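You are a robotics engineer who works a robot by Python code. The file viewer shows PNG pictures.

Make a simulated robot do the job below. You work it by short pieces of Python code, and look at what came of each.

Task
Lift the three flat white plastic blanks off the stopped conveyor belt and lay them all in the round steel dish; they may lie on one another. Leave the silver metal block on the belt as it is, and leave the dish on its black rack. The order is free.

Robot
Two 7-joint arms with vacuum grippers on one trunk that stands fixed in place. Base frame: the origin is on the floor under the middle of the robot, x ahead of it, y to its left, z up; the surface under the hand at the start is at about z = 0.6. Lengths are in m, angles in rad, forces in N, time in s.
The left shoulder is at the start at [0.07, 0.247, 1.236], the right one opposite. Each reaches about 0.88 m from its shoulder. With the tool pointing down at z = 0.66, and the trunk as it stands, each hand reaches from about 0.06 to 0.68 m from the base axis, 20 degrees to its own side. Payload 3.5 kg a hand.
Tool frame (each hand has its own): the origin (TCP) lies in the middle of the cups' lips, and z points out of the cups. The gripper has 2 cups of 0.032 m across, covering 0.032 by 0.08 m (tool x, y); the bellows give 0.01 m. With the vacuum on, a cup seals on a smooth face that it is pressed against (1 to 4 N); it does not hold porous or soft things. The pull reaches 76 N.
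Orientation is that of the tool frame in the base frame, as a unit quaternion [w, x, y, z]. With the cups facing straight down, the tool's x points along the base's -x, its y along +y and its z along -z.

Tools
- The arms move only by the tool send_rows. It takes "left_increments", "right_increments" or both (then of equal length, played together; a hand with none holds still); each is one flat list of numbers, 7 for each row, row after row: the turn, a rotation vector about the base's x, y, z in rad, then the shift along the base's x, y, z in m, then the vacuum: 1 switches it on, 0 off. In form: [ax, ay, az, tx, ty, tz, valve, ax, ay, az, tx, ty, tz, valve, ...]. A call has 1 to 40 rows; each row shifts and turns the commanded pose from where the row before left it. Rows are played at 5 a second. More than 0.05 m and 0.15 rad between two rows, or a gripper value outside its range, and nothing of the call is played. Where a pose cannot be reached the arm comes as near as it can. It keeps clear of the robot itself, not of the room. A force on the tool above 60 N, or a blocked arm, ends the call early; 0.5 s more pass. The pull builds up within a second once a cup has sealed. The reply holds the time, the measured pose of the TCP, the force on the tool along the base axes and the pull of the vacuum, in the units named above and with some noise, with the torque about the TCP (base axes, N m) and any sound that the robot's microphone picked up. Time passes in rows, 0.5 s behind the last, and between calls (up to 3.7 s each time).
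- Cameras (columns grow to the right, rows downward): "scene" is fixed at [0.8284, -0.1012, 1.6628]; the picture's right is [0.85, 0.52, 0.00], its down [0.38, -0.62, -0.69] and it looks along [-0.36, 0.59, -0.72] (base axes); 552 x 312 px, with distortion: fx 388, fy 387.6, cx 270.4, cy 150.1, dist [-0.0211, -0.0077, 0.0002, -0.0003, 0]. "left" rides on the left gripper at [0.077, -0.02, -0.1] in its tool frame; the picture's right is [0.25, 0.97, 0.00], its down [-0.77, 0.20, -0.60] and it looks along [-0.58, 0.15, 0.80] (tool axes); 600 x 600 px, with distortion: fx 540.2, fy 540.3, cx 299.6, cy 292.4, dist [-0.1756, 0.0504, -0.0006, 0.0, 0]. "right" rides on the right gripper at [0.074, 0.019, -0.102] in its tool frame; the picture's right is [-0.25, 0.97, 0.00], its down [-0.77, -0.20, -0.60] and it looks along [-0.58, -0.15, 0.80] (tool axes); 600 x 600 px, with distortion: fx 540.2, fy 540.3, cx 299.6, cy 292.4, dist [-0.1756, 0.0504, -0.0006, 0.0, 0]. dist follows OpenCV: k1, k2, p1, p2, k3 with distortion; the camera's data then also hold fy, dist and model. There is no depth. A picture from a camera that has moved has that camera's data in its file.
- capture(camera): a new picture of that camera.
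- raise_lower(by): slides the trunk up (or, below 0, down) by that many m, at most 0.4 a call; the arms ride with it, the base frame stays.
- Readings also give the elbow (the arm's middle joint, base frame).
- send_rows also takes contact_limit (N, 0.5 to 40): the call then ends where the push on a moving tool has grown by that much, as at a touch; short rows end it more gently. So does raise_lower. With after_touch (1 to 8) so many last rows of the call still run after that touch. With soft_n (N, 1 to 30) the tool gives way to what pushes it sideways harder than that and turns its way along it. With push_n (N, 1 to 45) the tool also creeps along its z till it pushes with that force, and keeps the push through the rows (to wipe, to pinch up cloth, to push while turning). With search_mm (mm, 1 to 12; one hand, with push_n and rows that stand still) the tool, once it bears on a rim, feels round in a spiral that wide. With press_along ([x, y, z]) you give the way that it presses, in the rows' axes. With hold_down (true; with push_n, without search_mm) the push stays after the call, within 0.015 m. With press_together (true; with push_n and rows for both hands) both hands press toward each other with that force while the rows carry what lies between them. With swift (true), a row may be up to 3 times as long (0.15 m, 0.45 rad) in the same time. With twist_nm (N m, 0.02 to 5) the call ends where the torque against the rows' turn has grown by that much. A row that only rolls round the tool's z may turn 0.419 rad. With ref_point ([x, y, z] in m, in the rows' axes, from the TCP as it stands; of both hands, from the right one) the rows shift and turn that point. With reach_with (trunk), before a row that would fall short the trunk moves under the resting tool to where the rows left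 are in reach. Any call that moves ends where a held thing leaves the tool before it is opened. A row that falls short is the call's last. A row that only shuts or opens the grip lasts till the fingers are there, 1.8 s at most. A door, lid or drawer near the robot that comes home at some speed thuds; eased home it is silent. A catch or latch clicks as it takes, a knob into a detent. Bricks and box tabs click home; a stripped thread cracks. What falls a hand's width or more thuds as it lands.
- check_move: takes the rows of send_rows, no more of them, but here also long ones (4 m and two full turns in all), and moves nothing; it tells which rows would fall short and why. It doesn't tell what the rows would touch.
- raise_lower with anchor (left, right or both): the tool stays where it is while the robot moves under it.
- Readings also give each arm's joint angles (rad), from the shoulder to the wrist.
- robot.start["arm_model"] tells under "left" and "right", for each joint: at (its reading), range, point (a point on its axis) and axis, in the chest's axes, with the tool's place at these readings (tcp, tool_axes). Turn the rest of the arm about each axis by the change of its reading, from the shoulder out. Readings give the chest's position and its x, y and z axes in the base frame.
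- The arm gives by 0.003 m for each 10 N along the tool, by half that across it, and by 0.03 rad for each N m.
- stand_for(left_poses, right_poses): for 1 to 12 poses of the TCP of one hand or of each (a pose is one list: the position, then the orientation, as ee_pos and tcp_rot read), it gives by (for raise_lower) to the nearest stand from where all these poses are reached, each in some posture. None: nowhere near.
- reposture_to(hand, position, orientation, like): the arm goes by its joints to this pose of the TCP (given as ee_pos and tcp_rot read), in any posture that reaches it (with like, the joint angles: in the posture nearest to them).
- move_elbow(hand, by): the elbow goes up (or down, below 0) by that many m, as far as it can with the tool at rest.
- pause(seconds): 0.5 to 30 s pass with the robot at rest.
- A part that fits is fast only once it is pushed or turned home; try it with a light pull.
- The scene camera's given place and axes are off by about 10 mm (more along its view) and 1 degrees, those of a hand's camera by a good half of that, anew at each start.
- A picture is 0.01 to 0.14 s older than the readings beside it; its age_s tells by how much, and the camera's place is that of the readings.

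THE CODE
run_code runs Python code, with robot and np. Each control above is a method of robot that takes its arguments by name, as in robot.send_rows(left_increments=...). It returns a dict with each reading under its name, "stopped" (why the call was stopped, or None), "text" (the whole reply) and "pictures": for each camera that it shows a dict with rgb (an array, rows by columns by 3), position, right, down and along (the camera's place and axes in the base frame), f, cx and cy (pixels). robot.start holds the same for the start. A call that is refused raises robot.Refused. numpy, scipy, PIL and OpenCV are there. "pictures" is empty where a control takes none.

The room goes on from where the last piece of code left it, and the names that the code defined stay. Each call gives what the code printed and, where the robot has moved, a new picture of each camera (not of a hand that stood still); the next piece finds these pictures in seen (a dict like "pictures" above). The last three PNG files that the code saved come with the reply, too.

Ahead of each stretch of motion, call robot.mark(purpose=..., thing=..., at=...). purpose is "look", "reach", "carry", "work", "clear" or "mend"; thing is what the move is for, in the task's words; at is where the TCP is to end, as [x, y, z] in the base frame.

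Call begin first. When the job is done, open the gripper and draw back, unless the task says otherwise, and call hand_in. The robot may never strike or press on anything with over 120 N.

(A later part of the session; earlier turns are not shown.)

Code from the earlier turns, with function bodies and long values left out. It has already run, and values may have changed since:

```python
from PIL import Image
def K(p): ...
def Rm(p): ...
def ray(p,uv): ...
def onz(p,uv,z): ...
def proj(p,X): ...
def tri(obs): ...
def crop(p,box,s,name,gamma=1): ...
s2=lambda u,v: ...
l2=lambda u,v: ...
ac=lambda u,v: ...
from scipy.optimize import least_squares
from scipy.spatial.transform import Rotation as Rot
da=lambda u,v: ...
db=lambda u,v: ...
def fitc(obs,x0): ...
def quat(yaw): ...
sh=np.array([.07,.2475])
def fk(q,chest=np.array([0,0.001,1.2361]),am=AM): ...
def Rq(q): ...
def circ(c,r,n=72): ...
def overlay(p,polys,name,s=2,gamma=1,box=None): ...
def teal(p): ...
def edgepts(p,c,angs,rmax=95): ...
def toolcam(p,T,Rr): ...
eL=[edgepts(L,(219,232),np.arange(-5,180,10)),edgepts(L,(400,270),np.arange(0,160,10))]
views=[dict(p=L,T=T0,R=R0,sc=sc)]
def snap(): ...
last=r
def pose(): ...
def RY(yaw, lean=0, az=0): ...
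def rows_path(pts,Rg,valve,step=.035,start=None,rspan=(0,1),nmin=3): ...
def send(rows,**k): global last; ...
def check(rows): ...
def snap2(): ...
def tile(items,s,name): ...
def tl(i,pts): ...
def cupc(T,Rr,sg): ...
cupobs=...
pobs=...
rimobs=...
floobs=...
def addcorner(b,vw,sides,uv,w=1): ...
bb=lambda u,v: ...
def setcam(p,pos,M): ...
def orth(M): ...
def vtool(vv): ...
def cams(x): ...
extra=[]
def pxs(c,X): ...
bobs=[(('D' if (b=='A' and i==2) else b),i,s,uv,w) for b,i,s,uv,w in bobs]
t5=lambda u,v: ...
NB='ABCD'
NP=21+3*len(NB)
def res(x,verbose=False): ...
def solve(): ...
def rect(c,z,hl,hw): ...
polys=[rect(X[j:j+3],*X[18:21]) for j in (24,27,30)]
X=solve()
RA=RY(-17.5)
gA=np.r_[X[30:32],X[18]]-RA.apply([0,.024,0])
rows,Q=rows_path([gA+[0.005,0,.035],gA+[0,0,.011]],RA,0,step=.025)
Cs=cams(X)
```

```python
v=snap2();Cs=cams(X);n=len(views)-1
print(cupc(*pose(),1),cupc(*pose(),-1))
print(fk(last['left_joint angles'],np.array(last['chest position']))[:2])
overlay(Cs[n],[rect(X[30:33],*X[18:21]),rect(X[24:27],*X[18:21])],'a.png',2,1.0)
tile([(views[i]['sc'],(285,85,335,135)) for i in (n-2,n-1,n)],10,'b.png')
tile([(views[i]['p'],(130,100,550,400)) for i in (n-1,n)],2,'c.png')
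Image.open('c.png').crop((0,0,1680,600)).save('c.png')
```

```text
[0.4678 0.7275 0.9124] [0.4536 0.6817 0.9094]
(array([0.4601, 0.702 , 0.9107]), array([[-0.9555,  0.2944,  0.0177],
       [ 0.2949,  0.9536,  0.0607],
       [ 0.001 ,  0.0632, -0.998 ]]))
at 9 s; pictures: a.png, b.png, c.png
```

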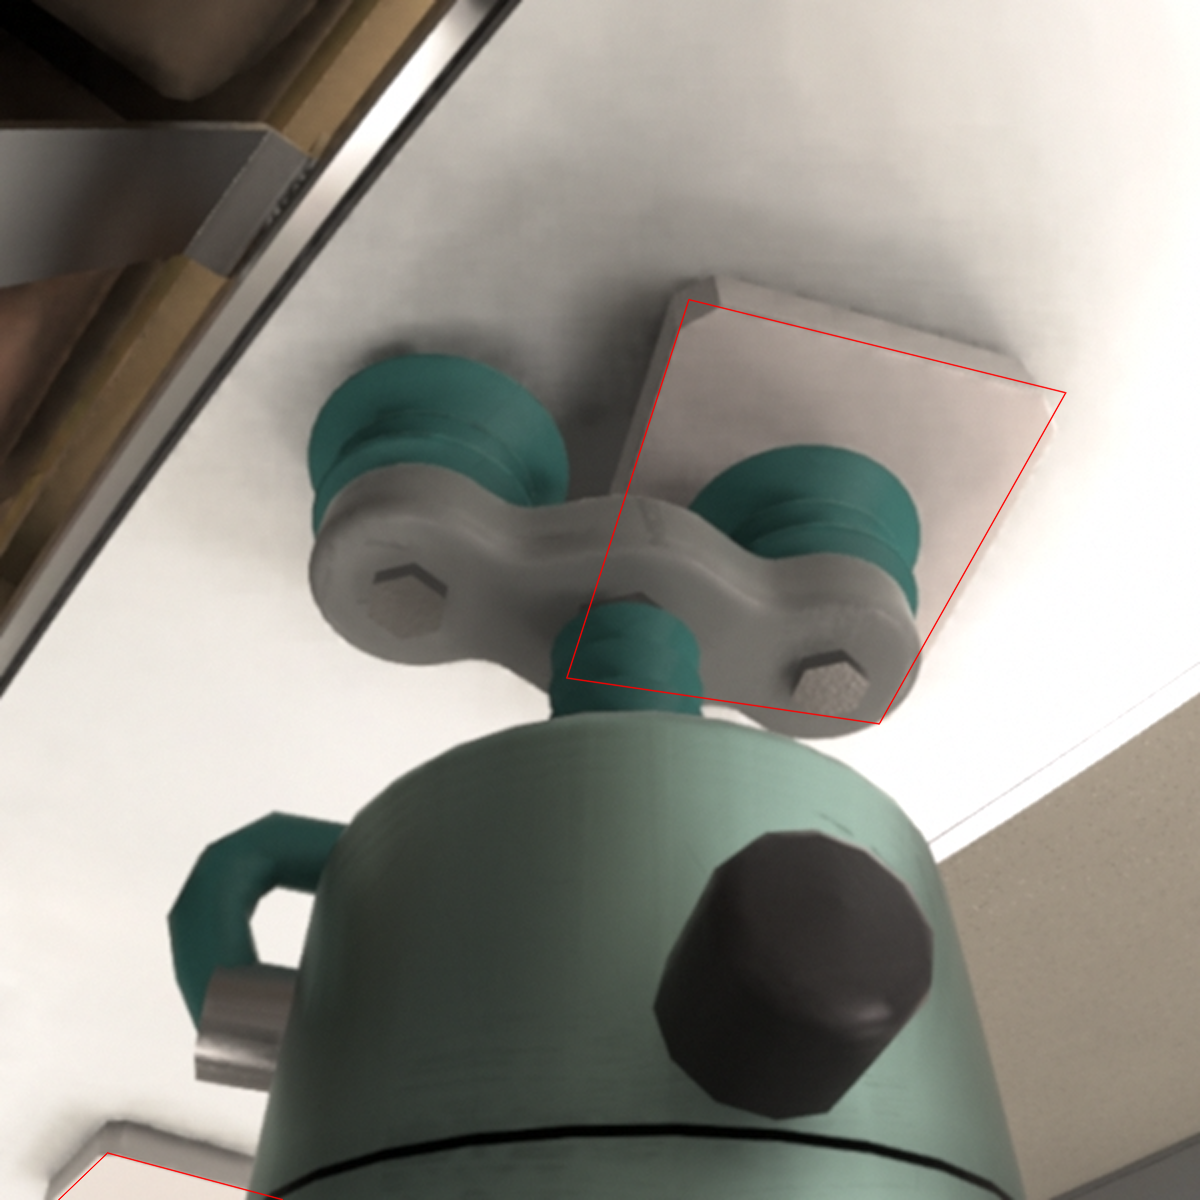

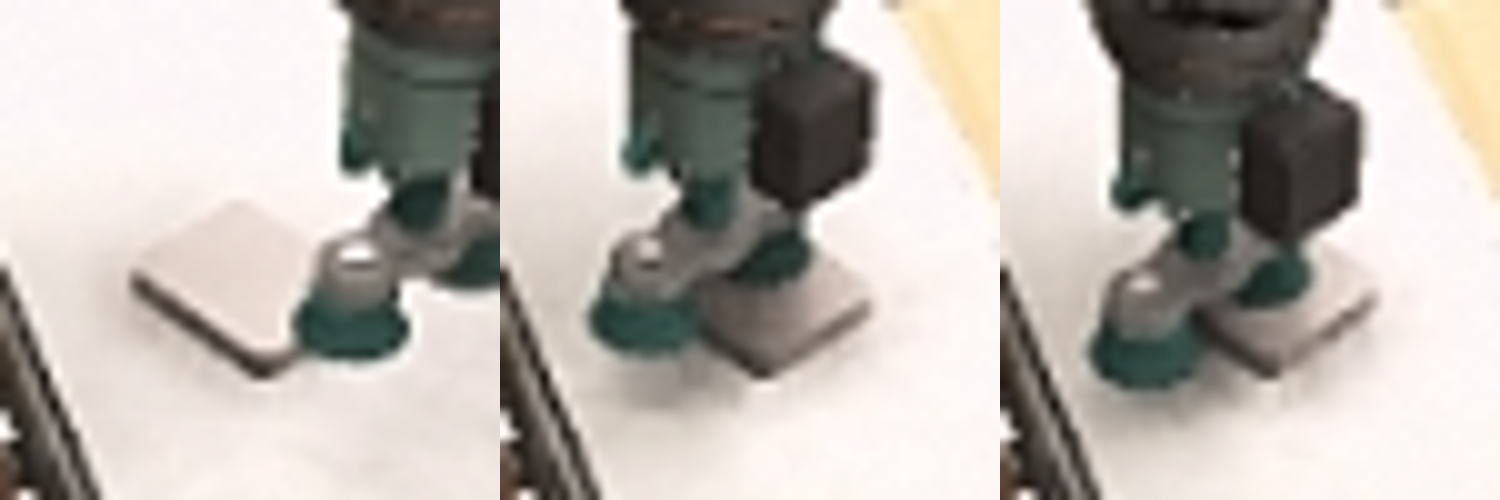

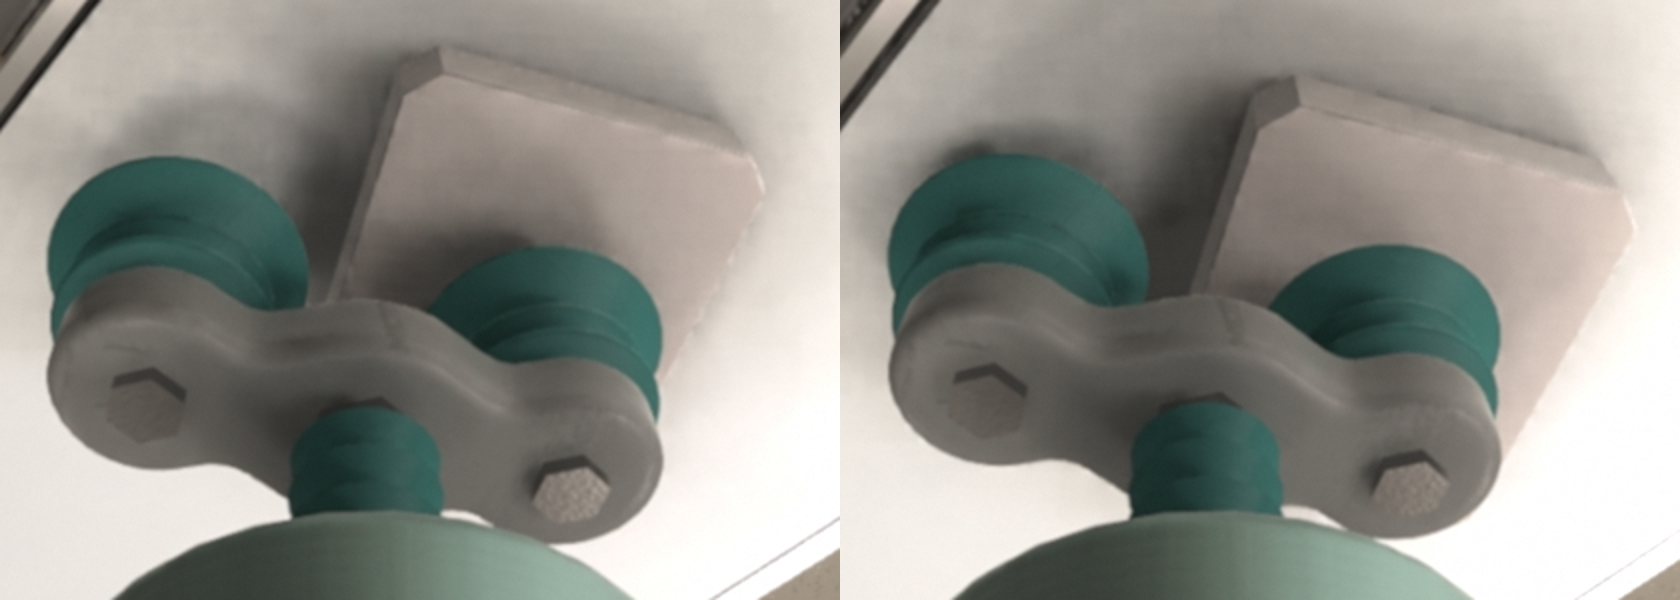

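```python
robot.mark(purpose='carry',thing='first white plastic blank',at=[0.568,0.380,0.962])
send([[0,0,0,0,0,.005,1]]*4,contact_limit=8)
v=snap2()
```

```text
stopped: None
clock: 10.6
left_ee_pos: [0.4595, 0.7033, 0.929]
left_tcp_rot: [0.004, 0.151, 0.988, 0.02]
left_force: [0.2, 0.3, 0.0]
left_ft_torque: [0.87, -0.29, 0.02]
left_pull: 37.6
left_joint angles: [2.215, 0.524, -1.028, 1.15, -0.874, -0.824, -0.572]
left_elbow: [0.3175, 0.4507, 1.2497]
left joints allow a turn about the tool's z of: [2.793, -5.061]
trunk travel left (down, up): [-0.582, 0.258]
chest position: [-0.0, -0.0013, 1.086]
at 11 s; pictures: scene, left
```

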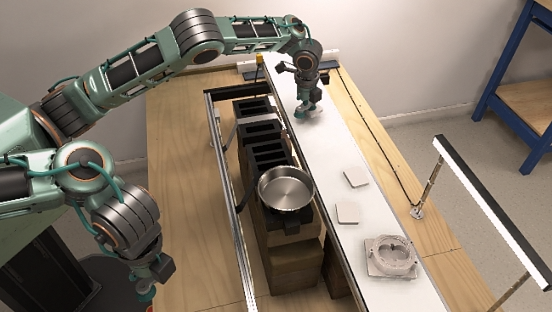

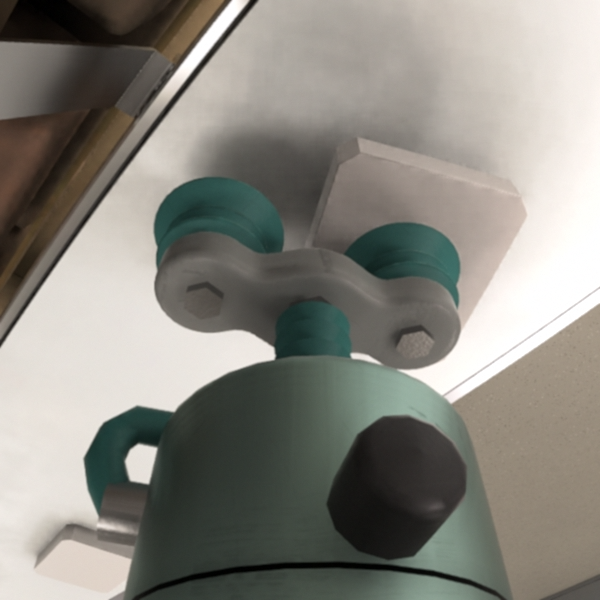

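```python
Cs=cams(X)
for q in [(718,305),(1040,392),(678,328),(630,490),(1055,428),(930,630)]:print(onz(Cs['t'],l2(*q),0.0005))
# thickness
a=onz(Cs['t'],l2(720,306),.0005);print('thick',[(t,proj(Cs['t'],a+[0,0,t])[0]*2+1) for t in (.006,.007,.008,.009)],'seen (714,275)')
RD=RY(-40);dishc=np.array([.5738,.3882,0])
def placeT(z,c=.015,by=.024,bx=0): return dishc+RD.apply([-bx,c-by,0])+[0,0,z]
p0,_=pose();h=placeT(1.002);print(h)
rows,Q=rows_path([p0+[0.003,-.008,.085],h+[-.012,.04,.045],h],RD,1,rspan=(.05,.9));print(Q);check(rows)
send(rows);v=snap2();Cs=cams(X)
def dishpolys(): return [circ(X[12:15],X[15]),circ([X[12],X[13],X[16]],X[17])]
overlay(Cs[len(views)-1],dishpolys(),'a.png',2)
```

```text
[0.0302 0.0029 0.0005]
[0.0303 0.044  0.0005]
[ 0.0263 -0.0007  0.0005]
[ 0.0037 -0.0002  0.0005]
[0.0264 0.0482 0.0005]
[-0.0078  0.0467  0.0005]
thick [(0.006, array([715.8078, 285.5627])), (0.007, array([715.1397, 282.3159])), (0.008, array([714.4799, 279.1123])), (0.009, array([713.8283, 275.9511]))] seen (714,275)
[0.568  0.3813 1.002 ]
[[0.4595 0.7033 0.929 ]
 [0.4597 0.7029 0.9329]
 [0.4604 0.7008 0.9438]
 [0.4624 0.695  0.9601]
 [0.4666 0.683  0.9788]
 [0.4732 0.6637 0.9964]
 [0.4819 0.6383 1.0106]
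 [0.492  0.6088 1.0209]
 [0.5028 0.5771 1.0278]
 [0.514  0.5445 1.032 ]
 [0.525  0.5121 1.0344]
 [0.5355 0.481  1.0348]
 [0.5451 0.4523 1.0326]
 [0.5534 0.4271 1.0277]
 [0.5601 0.4067 1.0203]
 [0.5647 0.3922 1.0118]
 [0.5672 0.3839 1.0048]
 [0.568  0.3813 1.002 ]]
every row is in reach
stopped: None
clock: 14.7
left_ee_pos: [0.5686, 0.3802, 1.003]
left_tcp_rot: [-0.001, 0.342, 0.94, -0.006]
left_force: [0.5, -0.8, -0.1]
left_ft_torque: [0.69, -0.56, 0.0]
left_pull: 37.5
left_joint angles: [2.337, -0.133, -0.819, 1.494, -1.021, -0.803, -0.414]
left_elbow: [0.3432, 0.2229, 1.3193]
left joints allow a turn about the tool's z of: [2.793, -4.712]
trunk travel left (down, up): [-0.582, 0.258]
chest position: [0.0006, -0.0001, 1.088]
at 15 s; pictures: scene, left, a.png
```

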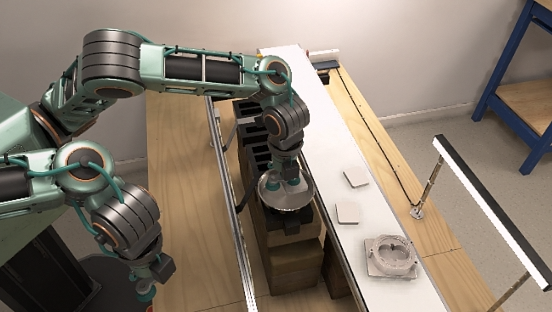

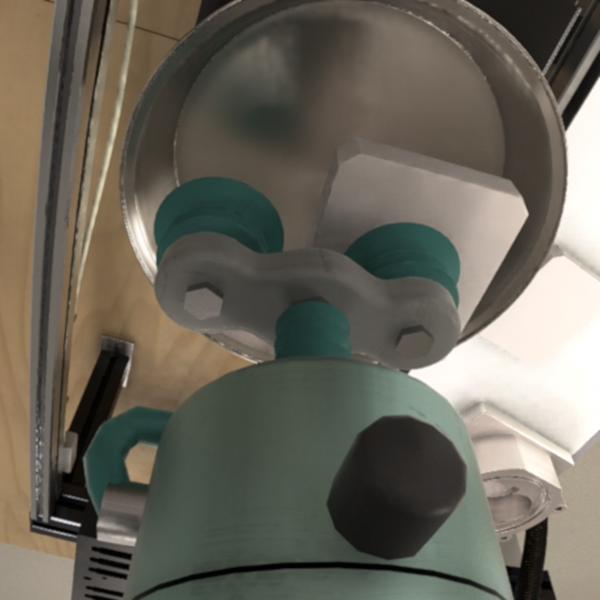

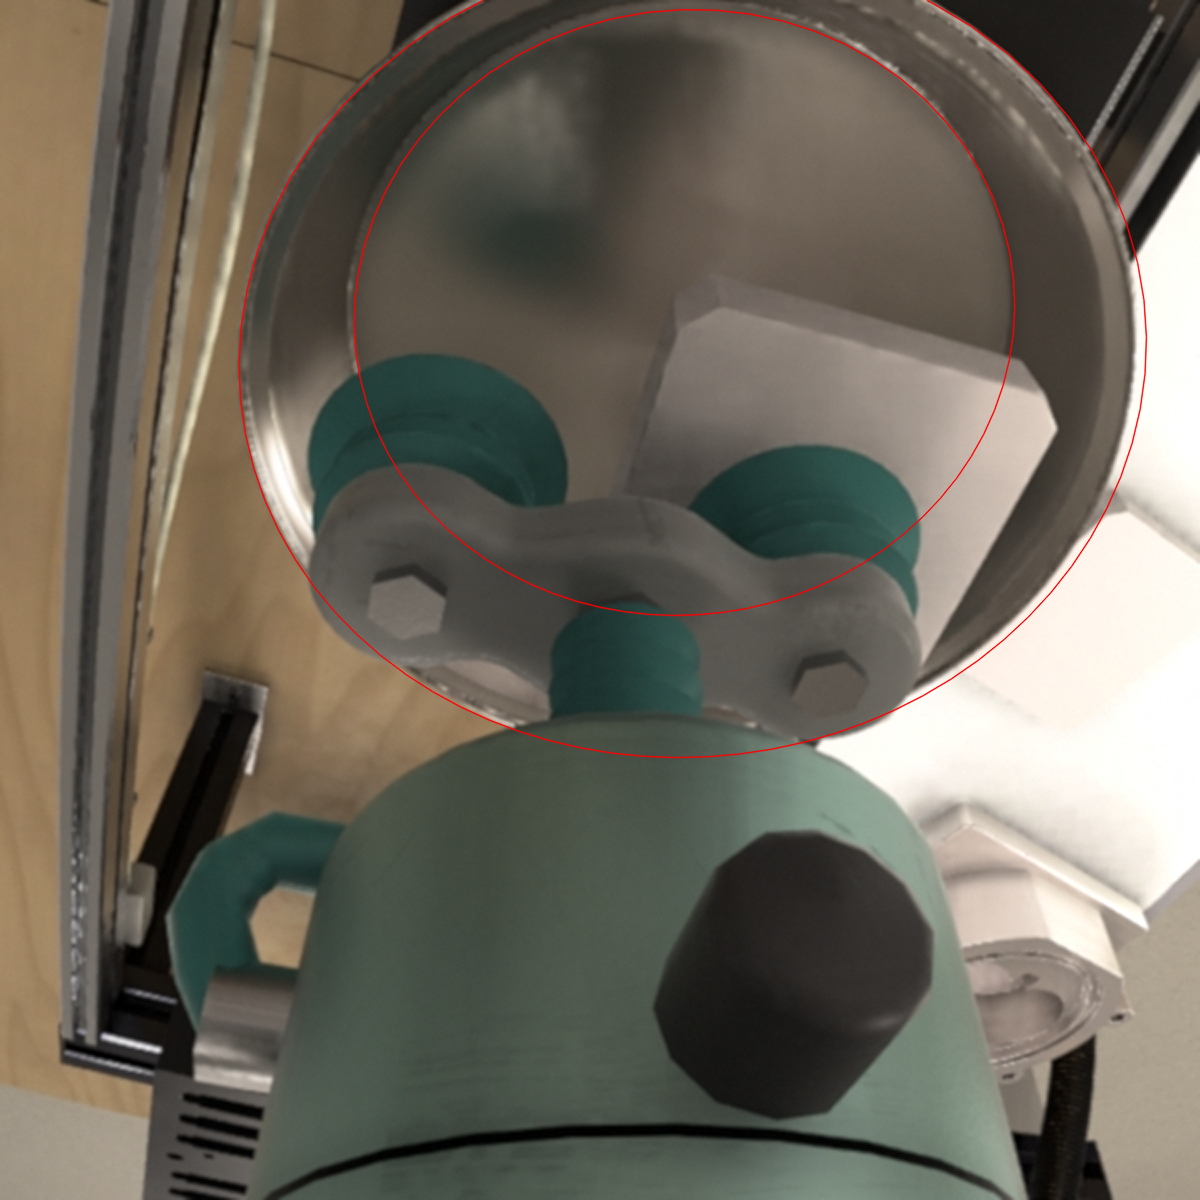

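```python
n=len(views)-1
rimobs+=[(n,l2(*q)) for q in [(470,4),(360,80),(285,185),(240,350),(262,470),(450,703),(515,726),(935,685),(1020,625),(1100,525),(1135,340),(1120,225),(1085,140),(1010,55),(930,4)]]
floobs+=[(n,l2(*q)) for q in [(350,300),(375,195),(450,92),(550,28),(800,20),(890,65),(960,135),(1008,300)]]
X=solve();dishc=np.r_[X[12:14],0]
g=placeT(X[16]+.009);print(g)
rows,Q=rows_path([g+[0,0,.012]],RD,1,step=.015);send(rows)
if not last['stopped']: send([[0,0,0,0,0,-.003,1]]*2+[[0,0,0,0,0,-.002,1]]*6,contact_limit=3)
v=snap2()
```

```text
{'prior': (0.7, 1.7), 'lips': (0.4, 1.2), 'cups': (0.48, 1.2), 'rim': (0.86, 2.9), 'flo': (0.52, 1.6), 'bl': (0.6, 1.6), 'dc': (1.28, 2.9), 'r1': (0.38, 0.7), 'r2': (0.62, 1.1), 'r3': (0.4, 0.7), 'r4': (0.53, 1.0), 'r5': (0.22, 0.3), 'r6': (0.21, 0.4), 'r7': (0.18, 0.3), 'r8': (0.36, 0.5), 'r9': (0.03, 0.0), 'r10': (0.21, 0.3), 'm1': (0.23, 0.3), 'm2': (0.88, 1.6), 'm3': (0.44, 0.8), 'lamp': (0.22, 0.3), 'extra': (0.0, 0.0)}
scene [-0.0001  0.0008  0.0031  0.0091  0.0041 -0.0005] +- [0.002  0.0012 0.0018 0.0019 0.0027 0.0017]
left [-0.0029 -0.0006 -0.0138  0.0065 -0.0126  0.0056] +- [0.0003 0.0003 0.0005 0.0014 0.0014 0.0019]
dish [0.5738 0.3882 0.9815 0.0652 0.9535 0.055 ] +- [0.0003 0.0002 0.0005 0.0002 0.0008 0.0003]
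blank z,hl,hw [0.9097 0.0295 0.0247] +- [0.0006 0.0003 0.0003]
A [ 0.5336  0.7115 -0.2972] +- [0.0009 0.0009 0.0189]
B [ 0.6823  0.5642 -0.7038] +- [0.0008 0.0007 0.014 ]
C [ 0.7071  0.4502 -1.02  ] +- [0.001  0.001  0.0217]
D [ 0.4665  0.7254 -0.3018] +- [0.0005 0.0004 0.0154]
dc [0.5727 0.3879 0.9528] +- [0.0013 0.0007 0.0013]
rack [0.4142 0.4869 0.9394] +- [0.0007 0.0007 0.0023]
[0.568  0.3813 0.9625]
stopped: None
clock: 15.8
left_ee_pos: [0.5685, 0.3813, 0.974]
left_tcp_rot: [0.0, 0.341, 0.94, 0.004]
left_force: [0.5, -0.4, -0.2]
left_ft_torque: [0.71, -0.55, 0.01]
left_pull: 38.1
left_joint angles: [2.292, -0.161, -0.833, 1.539, -0.984, -0.724, -0.457]
left_elbow: [0.3508, 0.2115, 1.3057]
left joints allow a turn about the tool's z of: [2.618, -4.538]
trunk travel left (down, up): [-0.582, 0.258]
chest position: [0.0007, -0.0003, 1.088]
stopped: stopped in row 7 (left hand): the force on the tool changed by as much as was asked; the commanded pose now lies on the row's line, as far along as the tool got
clock: 17.6
left_ee_pos: [0.5685, 0.3802, 0.9634]
left_tcp_rot: [0.0, 0.341, 0.94, 0.004]
left_force: [0.2, 0.5, -0.4]
left_ft_torque: [0.69, -0.61, -0.02]
left_pull: 38.0
left_joint angles: [2.272, -0.162, -0.827, 1.545, -0.972, -0.703, -0.464]
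left_elbow: [0.3562, 0.2121, 1.2987]
left joints allow a turn about the tool's z of: [2.618, -4.538]
trunk travel left (down, up): [-0.583, 0.257]
chest position: [0.0005, -0.0004, 1.088]
stopped in row 7 (left hand): the force on the tool changed by as much as was asked; the commanded pose now lies on the row's line, as far along as the tool got
at 18 s; pictures: scene, left
```

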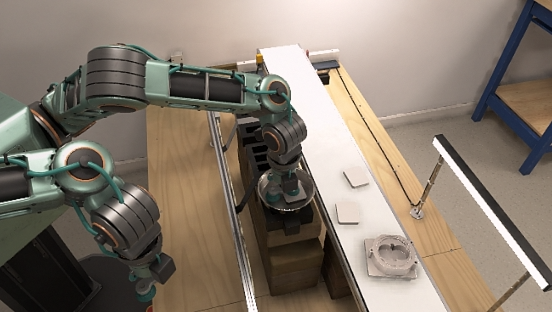

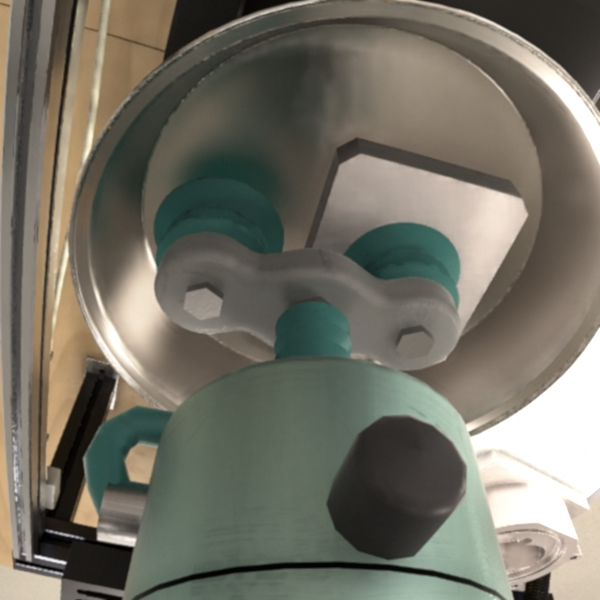

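```python
Cs=cams(X)
rk=[onz(Cs[0],l2(*q),.9394) for q in [(863,255),(580,398)]];print('rack edge',rk)
print('rack near corners',[onz(Cs[-1],da(*q),.9394) for q in [(825,745),(255,880)]])
be=[onz(Cs[0],l2(*q),.901) for q in [(1195,158),(575,462),(300,605),(5,765)]];print('belt edge',be)
be2=[onz(Cs[4],l2(*q),.901) for q in [(522,2),(2,695)]];print(be2)
def dl(p,a,b): d=(b-a)[:2]/np.linalg.norm((b-a)[:2]);e=(p[:2]-a[:2]);return d[0]*e[1]-d[1]*e[0]
for yw in(-58.4,-40,-20):
    RC=RY(yw);gC=np.r_[X[27:29],X[18]]-RC.apply([0,.024,0]);ic=cupc(gC,RC,-1)
    print(yw,gC,'inner cup to rack',dl(ic,*rk)-.016,'belt edge',dl(ic,be[1],be[3])-.016,'dish',np.linalg.norm(ic[:2]-dishc[:2])-.016-.0652,'reach',np.linalg.norm(gC[:2]-sh))
RC=RY(-58.4);gC=np.r_[X[27:29],X[18]]-RC.apply([0,.024,0])
c=dict(Cs[-1]);c['rgb']=views[-1]['sc']['rgb']
pl=[rect(X[27:30],*X[18:21]),circ(cupc(gC,RC,1),.016),circ(cupc(gC,RC,-1),.016)]
overlay(c,pl+[rect(X[24:27],*X[18:21])]+dishpolys()[:1],'a.png',7,box=(240,130,400,260))
overlay(Cs[len(views)-2],pl,'b.png',2,1.5)
```

```text
rack edge [array([0.4726, 0.5626, 0.9394]), array([0.5554, 0.4783, 0.9394])]
rack near corners [array([0.6468, 0.3875, 0.9394]), array([0.5707, 0.3061, 0.9394])]
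belt edge [array([0.4079, 0.6875, 0.901 ]), array([0.6069, 0.4876, 0.901 ]), array([0.7209, 0.3746, 0.901 ]), array([0.8931, 0.2057, 0.901 ])]
[array([0.4001, 0.6955, 0.901 ]), array([0.5053, 0.5903, 0.901 ])]
-58.4 [0.6867 0.4377 0.9097] inner cup to rack 0.025736324708456923 belt edge -0.018905558983158578 dish 0.01835838662084506 reach 0.6453144599670791
-40 [0.6917 0.4319 0.9097] inner cup to rack 0.024748549073538073 belt edge -0.020143812597002833 dish 0.024365851997697863 reach 0.64843237539941
-20 [0.6989 0.4277 0.9097] inner cup to rack 0.029206309388684917 belt edge -0.015949471237806823 dish 0.03695053272578229 reach 0.654195899020811
at 18 s; pictures: a.png, b.png
```

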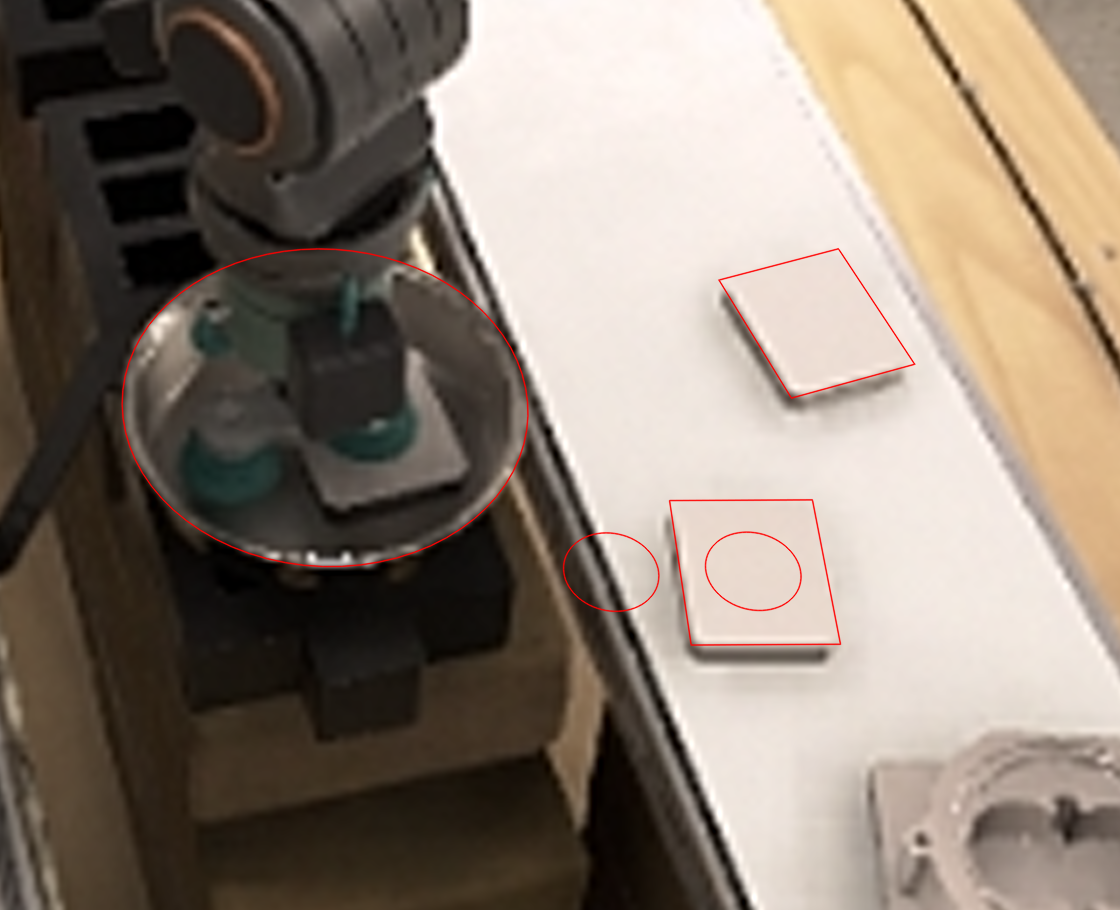

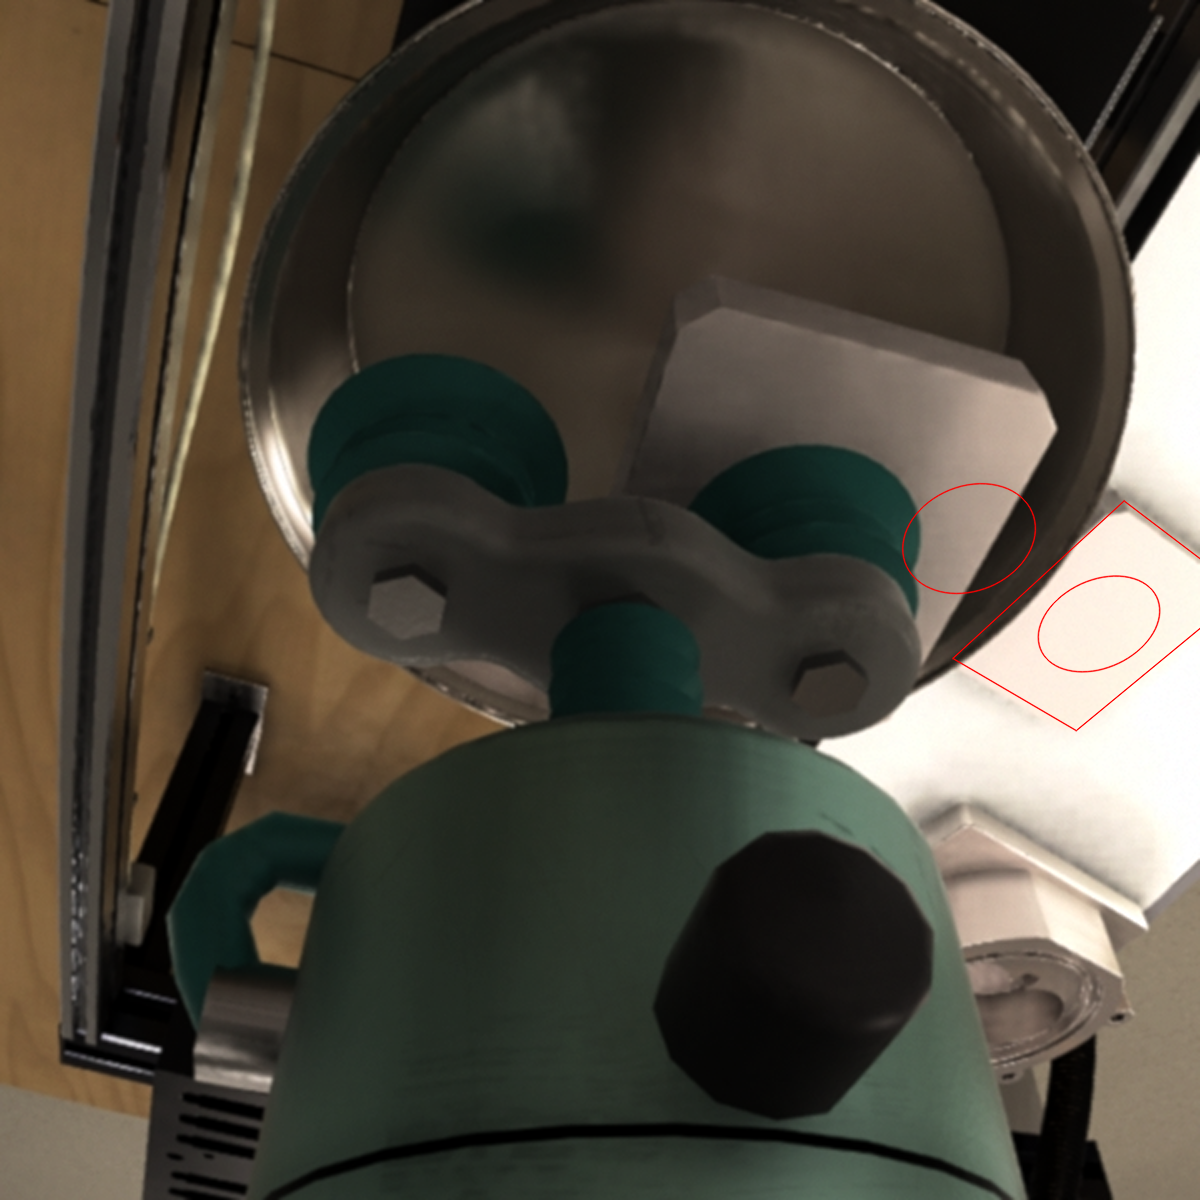

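```python
def clearance(rows,held=False,start=None):
    p,Rr=start or pose();ring=circ(X[12:15],X[15]-.002,120);out=[]
    pts=np.vstack([circ([0,y,z],r,24) for y in(-.024,.024) for z in(0,-.01,-.02) for r in(.008,.016)]+[circ([0,0,z],.035,24) for z in np.arange(-.04,-.12,-.01)])
    if held: pts=np.vstack([pts,[[x,y,z] for x in np.linspace(-.03,.03,9) for y in np.linspace(0,.05,9) for z in(0,.009)]])
    for r in rows:
        m=1
        for k in range(4):
            p=p+r[3:6]/4;Rr=Rot.from_rotvec(r[:3]/4)*Rr;W=p+Rr.apply(pts);m=min(m,np.linalg.norm(W[:,None]-ring[None],axis=2).min()-.002)
        out.append(m)
    return np.array(out)
p0,_=pose()
robot.mark(purpose='clear',thing='first white plastic blank',at=[float(x) for x in p0])
send([[0,0,0,0,0,0,0]]*2)
p0,_=pose()
rows,Q=rows_path([p0+[0,0,.045],(p0+gC)/2*[1,1,0]+[0,0,1.025],np.r_[gC[:2]+[.004,.002],1.015],gC+[0,0,.02]],RC,0,step=.03,rspan=(.1,.8))
print(np.c_[Q[1:],clearance(rows)]);check(rows)
```

```text
stopped: None
clock: 19.0
left_ee_pos: [0.5677, 0.3815, 0.9641]
left_tcp_rot: [0.0, 0.341, 0.94, 0.004]
left_force: [0.0, -0.2, -0.1]
left_mean force: [0.04, -0.04, -0.01]
left_ft_torque: [0.0, 0.02, 0.02]
left_pull: 0.0
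left_joint angles: [2.276, -0.164, -0.831, 1.55, -0.972, -0.702, -0.468]
left_elbow: [0.3558, 0.2094, 1.3027]
left joints allow a turn about the tool's z of: [2.618, -4.538]
trunk travel left (down, up): [-0.583, 0.257]
chest position: [0.0007, -0.0002, 1.088]
[[0.5678 0.3815 0.9688 0.0126]
 [0.5691 0.3822 0.9818 0.0126]
 [0.5753 0.3851 1.0001 0.0158]
 [0.5924 0.3932 1.0154 0.0281]
 [0.6172 0.4049 1.0209 0.0334]
 [0.644  0.4176 1.0216 0.0376]
 [0.6698 0.4298 1.0151 0.0316]
 [0.6827 0.4359 0.9915 0.0169]
 [0.6864 0.4376 0.9671 0.0155]
 [0.6871 0.4379 0.9474 0.0184]
 [0.6869 0.4378 0.9344 0.0236]
 [0.6867 0.4377 0.9297 0.0233]]
every row is in reach
at 19 s; pictures: scene, left
```

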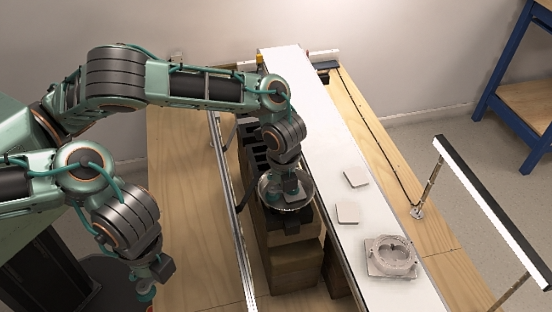

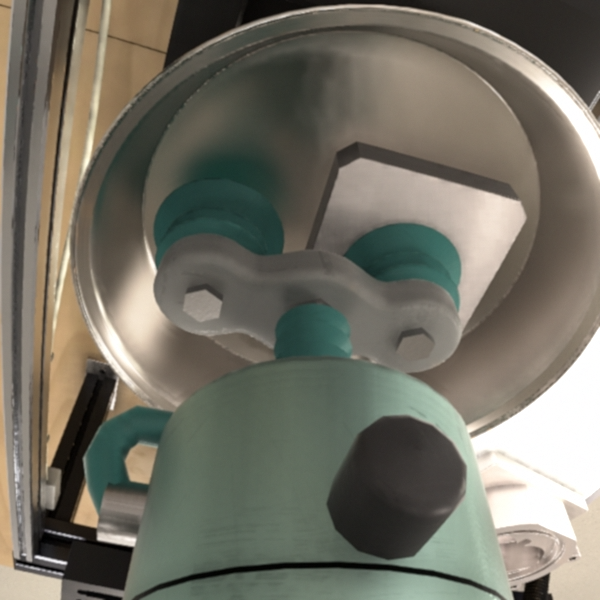

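```python
rows,Q=rows_path([p0+[0,0,.045],(p0+gC)/2*[1,1,0]+[0,0,1.025],np.r_[gC[:2]+[.006,.003],1.015],gC+[0,0,.016]],RC,0,step=.024,rspan=(.1,.8))
robot.mark(purpose='reach',thing='second white plastic blank',at=[float(x) for x in gC])
send(rows);v=snap2();Cs=cams(X)
overlay(Cs[len(views)-1],[rect(X[27:30],*X[18:21])]+[circ(np.r_[cupc(*pose(),s)[:2],X[18]],.016) for s in(1,-1)],'a.png',2,1.2)
crop(v['sc'],(240,130,400,260),6,'b.png')
```

```text
stopped: None
clock: 22.7
left_ee_pos: [0.686, 0.4381, 0.9255]
left_tcp_rot: [-0.001, 0.488, 0.873, 0.0]
left_force: [-0.3, 0.3, 0.1]
left_ft_torque: [-0.02, 0.0, 0.03]
left_pull: 0.1
left_joint angles: [1.943, 0.262, -0.49, 0.658, -0.955, -1.122, -0.538]
left_elbow: [0.4025, 0.3513, 1.1871]
left joints allow a turn about the tool's z of: [2.793, -5.411]
trunk travel left (down, up): [-0.583, 0.257]
chest position: [0.0006, -0.0001, 1.088]
at 23 s; pictures: scene, left, a.png, b.png
```

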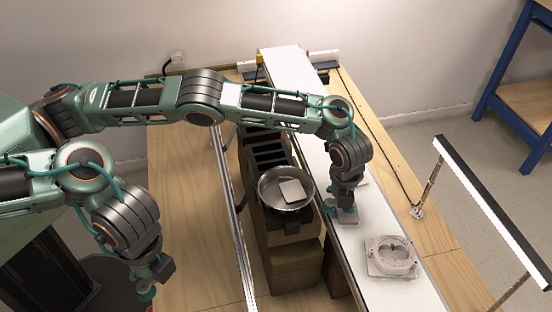

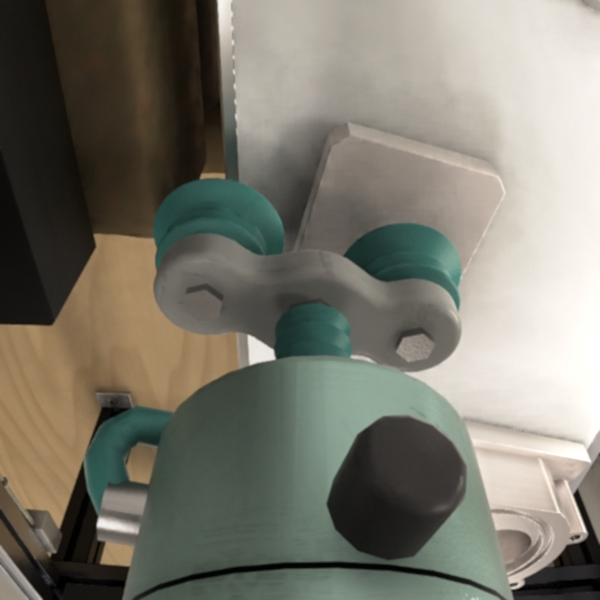

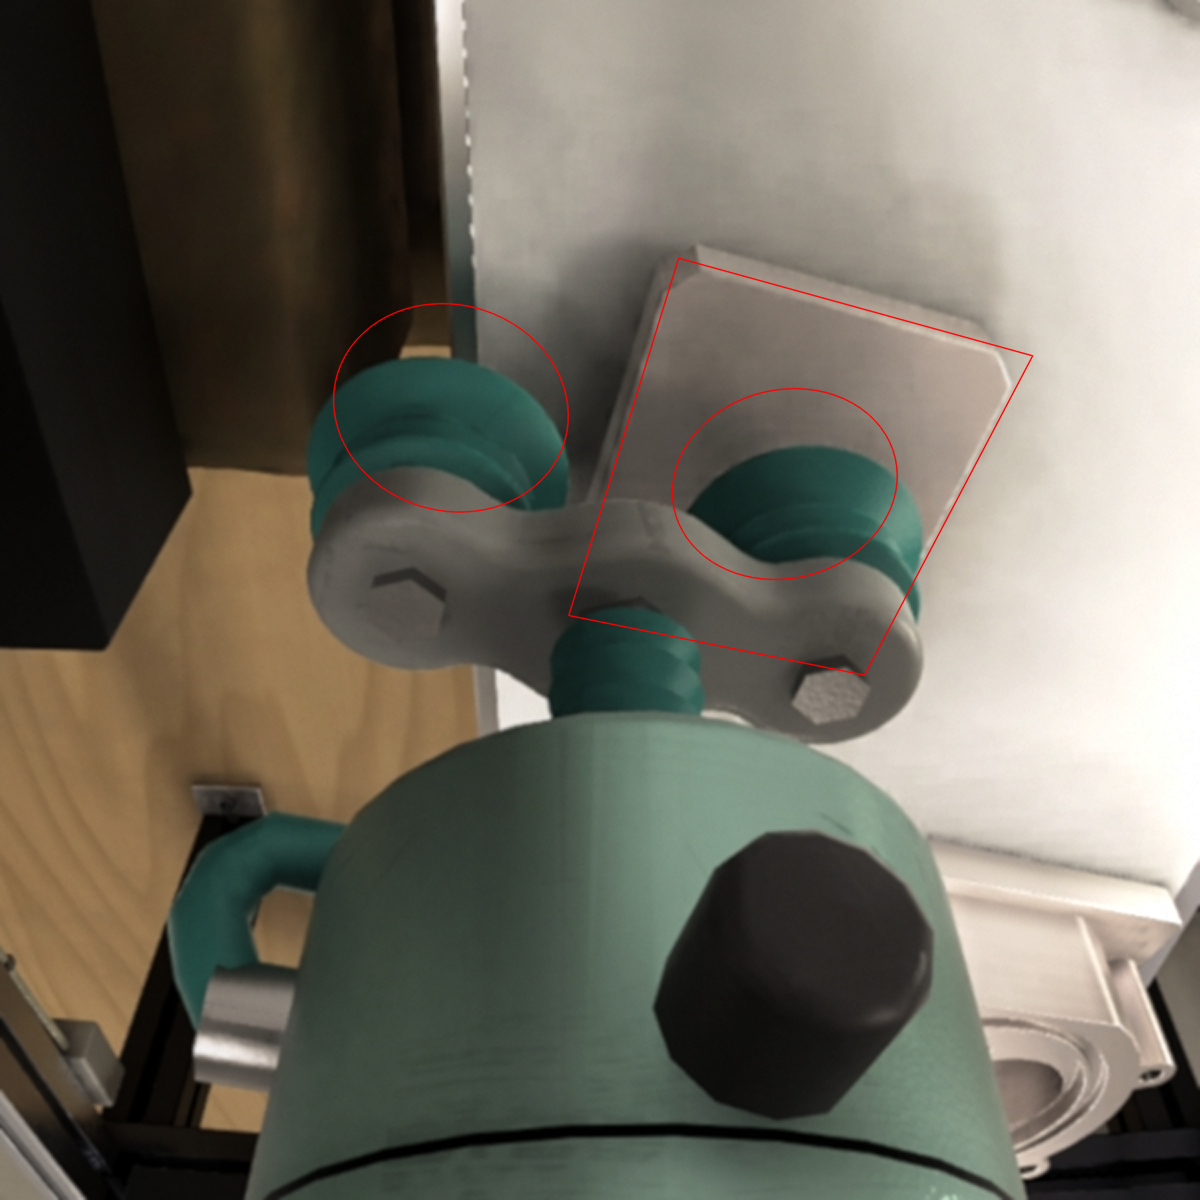

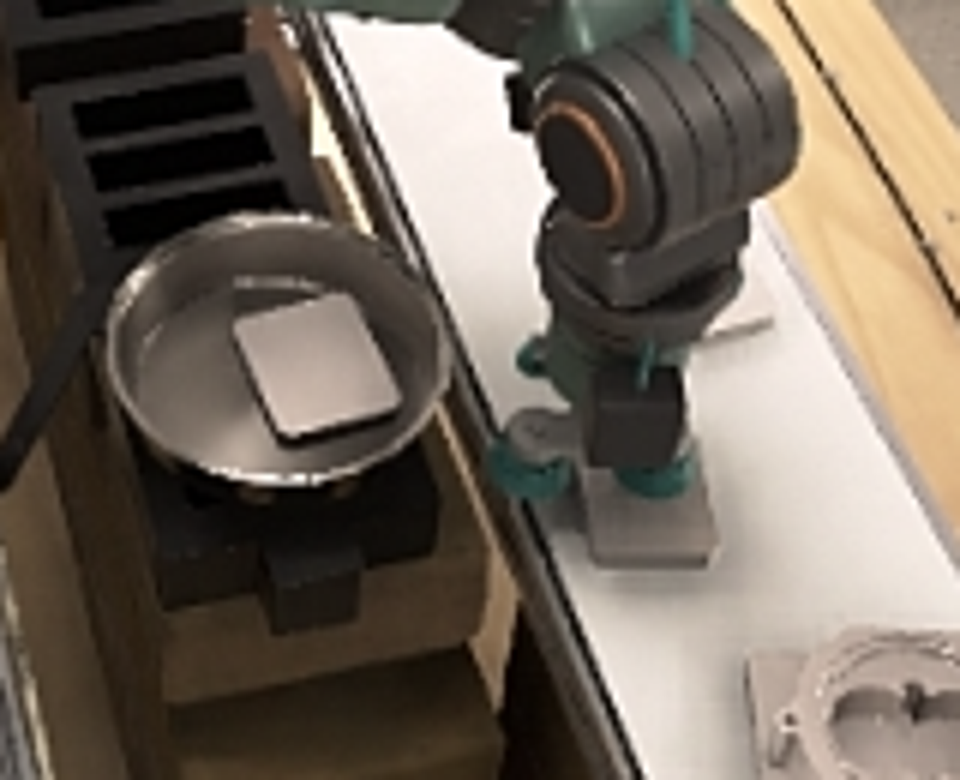

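```python
send([[0,0,0,.0003,-.0004,-.004,1]]*3+[[0,0,0,0,0,-.002,1]]*5,contact_limit=3);v=snap2()
```

```text
stopped: stopped in row 8 (left hand): the force on the tool changed by as much as was asked; the commanded pose now lies on the row's line, as far along as the tool got
clock: 24.7
left_ee_pos: [0.6918, 0.4383, 0.9102]
left_tcp_rot: [0.008, 0.488, 0.873, 0.017]
left_force: [0.1, -0.1, -0.2]
left_ft_torque: [0.48, -0.77, 0.0]
left_pull: 37.6
left_joint angles: [1.927, 0.225, -0.569, 0.691, -0.96, -1.012, -0.538]
left_elbow: [0.3987, 0.3426, 1.1824]
left joints allow a turn about the tool's z of: [2.793, -5.411]
trunk travel left (down, up): [-0.583, 0.257]
chest position: [0.0007, -0.0001, 1.0879]
stopped in row 8 (left hand): the force on the tool changed by as much as was asked; the commanded pose now lies on the row's line, as far along as the tool got
at 25 s; pictures: scene, left
```

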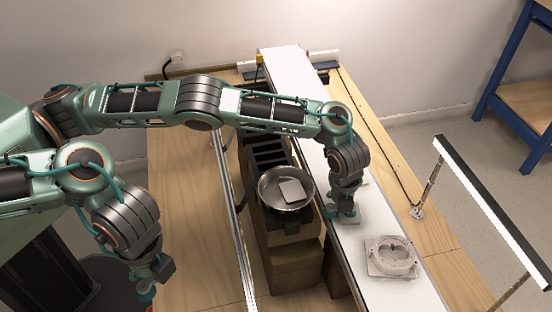

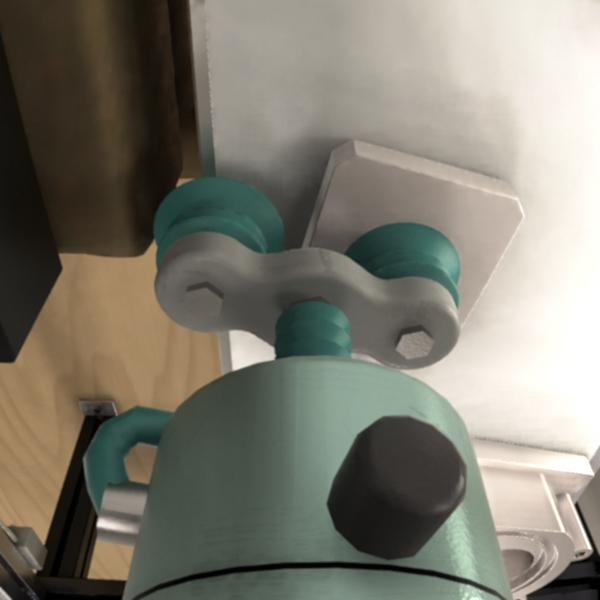

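```python
p0,_=pose();g=placeT(.9724,by=.0232);h=np.r_[g[:2],1.004]
rows,Q=rows_path([np.r_[p0[:2]+[.002,0],1.025],(p0+h)/2*[1,1,0]+[0,0,1.03],h+[.004,.002,.022],h],RD,1,step=.026,rspan=(.2,.9))
cl=clearance(rows,True);print(np.c_[Q[1:],cl]);check(rows)
assert cl.min()>.012
robot.mark(purpose='carry',thing='second white plastic blank',at=[float(x) for x in g])
send(rows);v=snap2();Cs=cams(X)
overlay(Cs[len(views)-1],dishpolys(),'a.png',2)
```

```text
[[0.6918 0.4383 0.9133 0.0256]
 [0.6919 0.4383 0.922  0.0257]
 [0.6918 0.4381 0.9355 0.0261]
 [0.6912 0.4377 0.9529 0.0239]
 [0.6895 0.4368 0.9732 0.0205]
 [0.6857 0.435  0.9954 0.019 ]
 [0.6772 0.431  1.0172 0.0227]
 [0.6583 0.4226 1.0278 0.0358]
 [0.6365 0.4129 1.0288 0.0363]
 [0.6159 0.4036 1.0287 0.0363]
 [0.5973 0.3952 1.0276 0.0352]
 [0.5821 0.3883 1.0232 0.0307]
 [0.5727 0.3839 1.0148 0.0233]
 [0.5692 0.3822 1.007  0.0178]
 [0.5685 0.3819 1.004  0.0159]]
every row is in reach
stopped: None
clock: 28.3
left_ee_pos: [0.5631, 0.381, 1.003]
left_tcp_rot: [-0.007, 0.341, 0.94, -0.019]
left_force: [0.0, 0.5, 0.0]
left_ft_torque: [0.7, -0.57, 0.01]
left_pull: 37.5
left_joint angles: [2.334, -0.117, -0.819, 1.485, -1.052, -0.822, -0.398]
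left_elbow: [0.3429, 0.2264, 1.3239]
left joints allow a turn about the tool's z of: [2.793, -4.712]
trunk travel left (down, up): [-0.583, 0.257]
chest position: [0.0004, 0.0001, 1.0885]
at 28 s; pictures: scene, left, a.png
```

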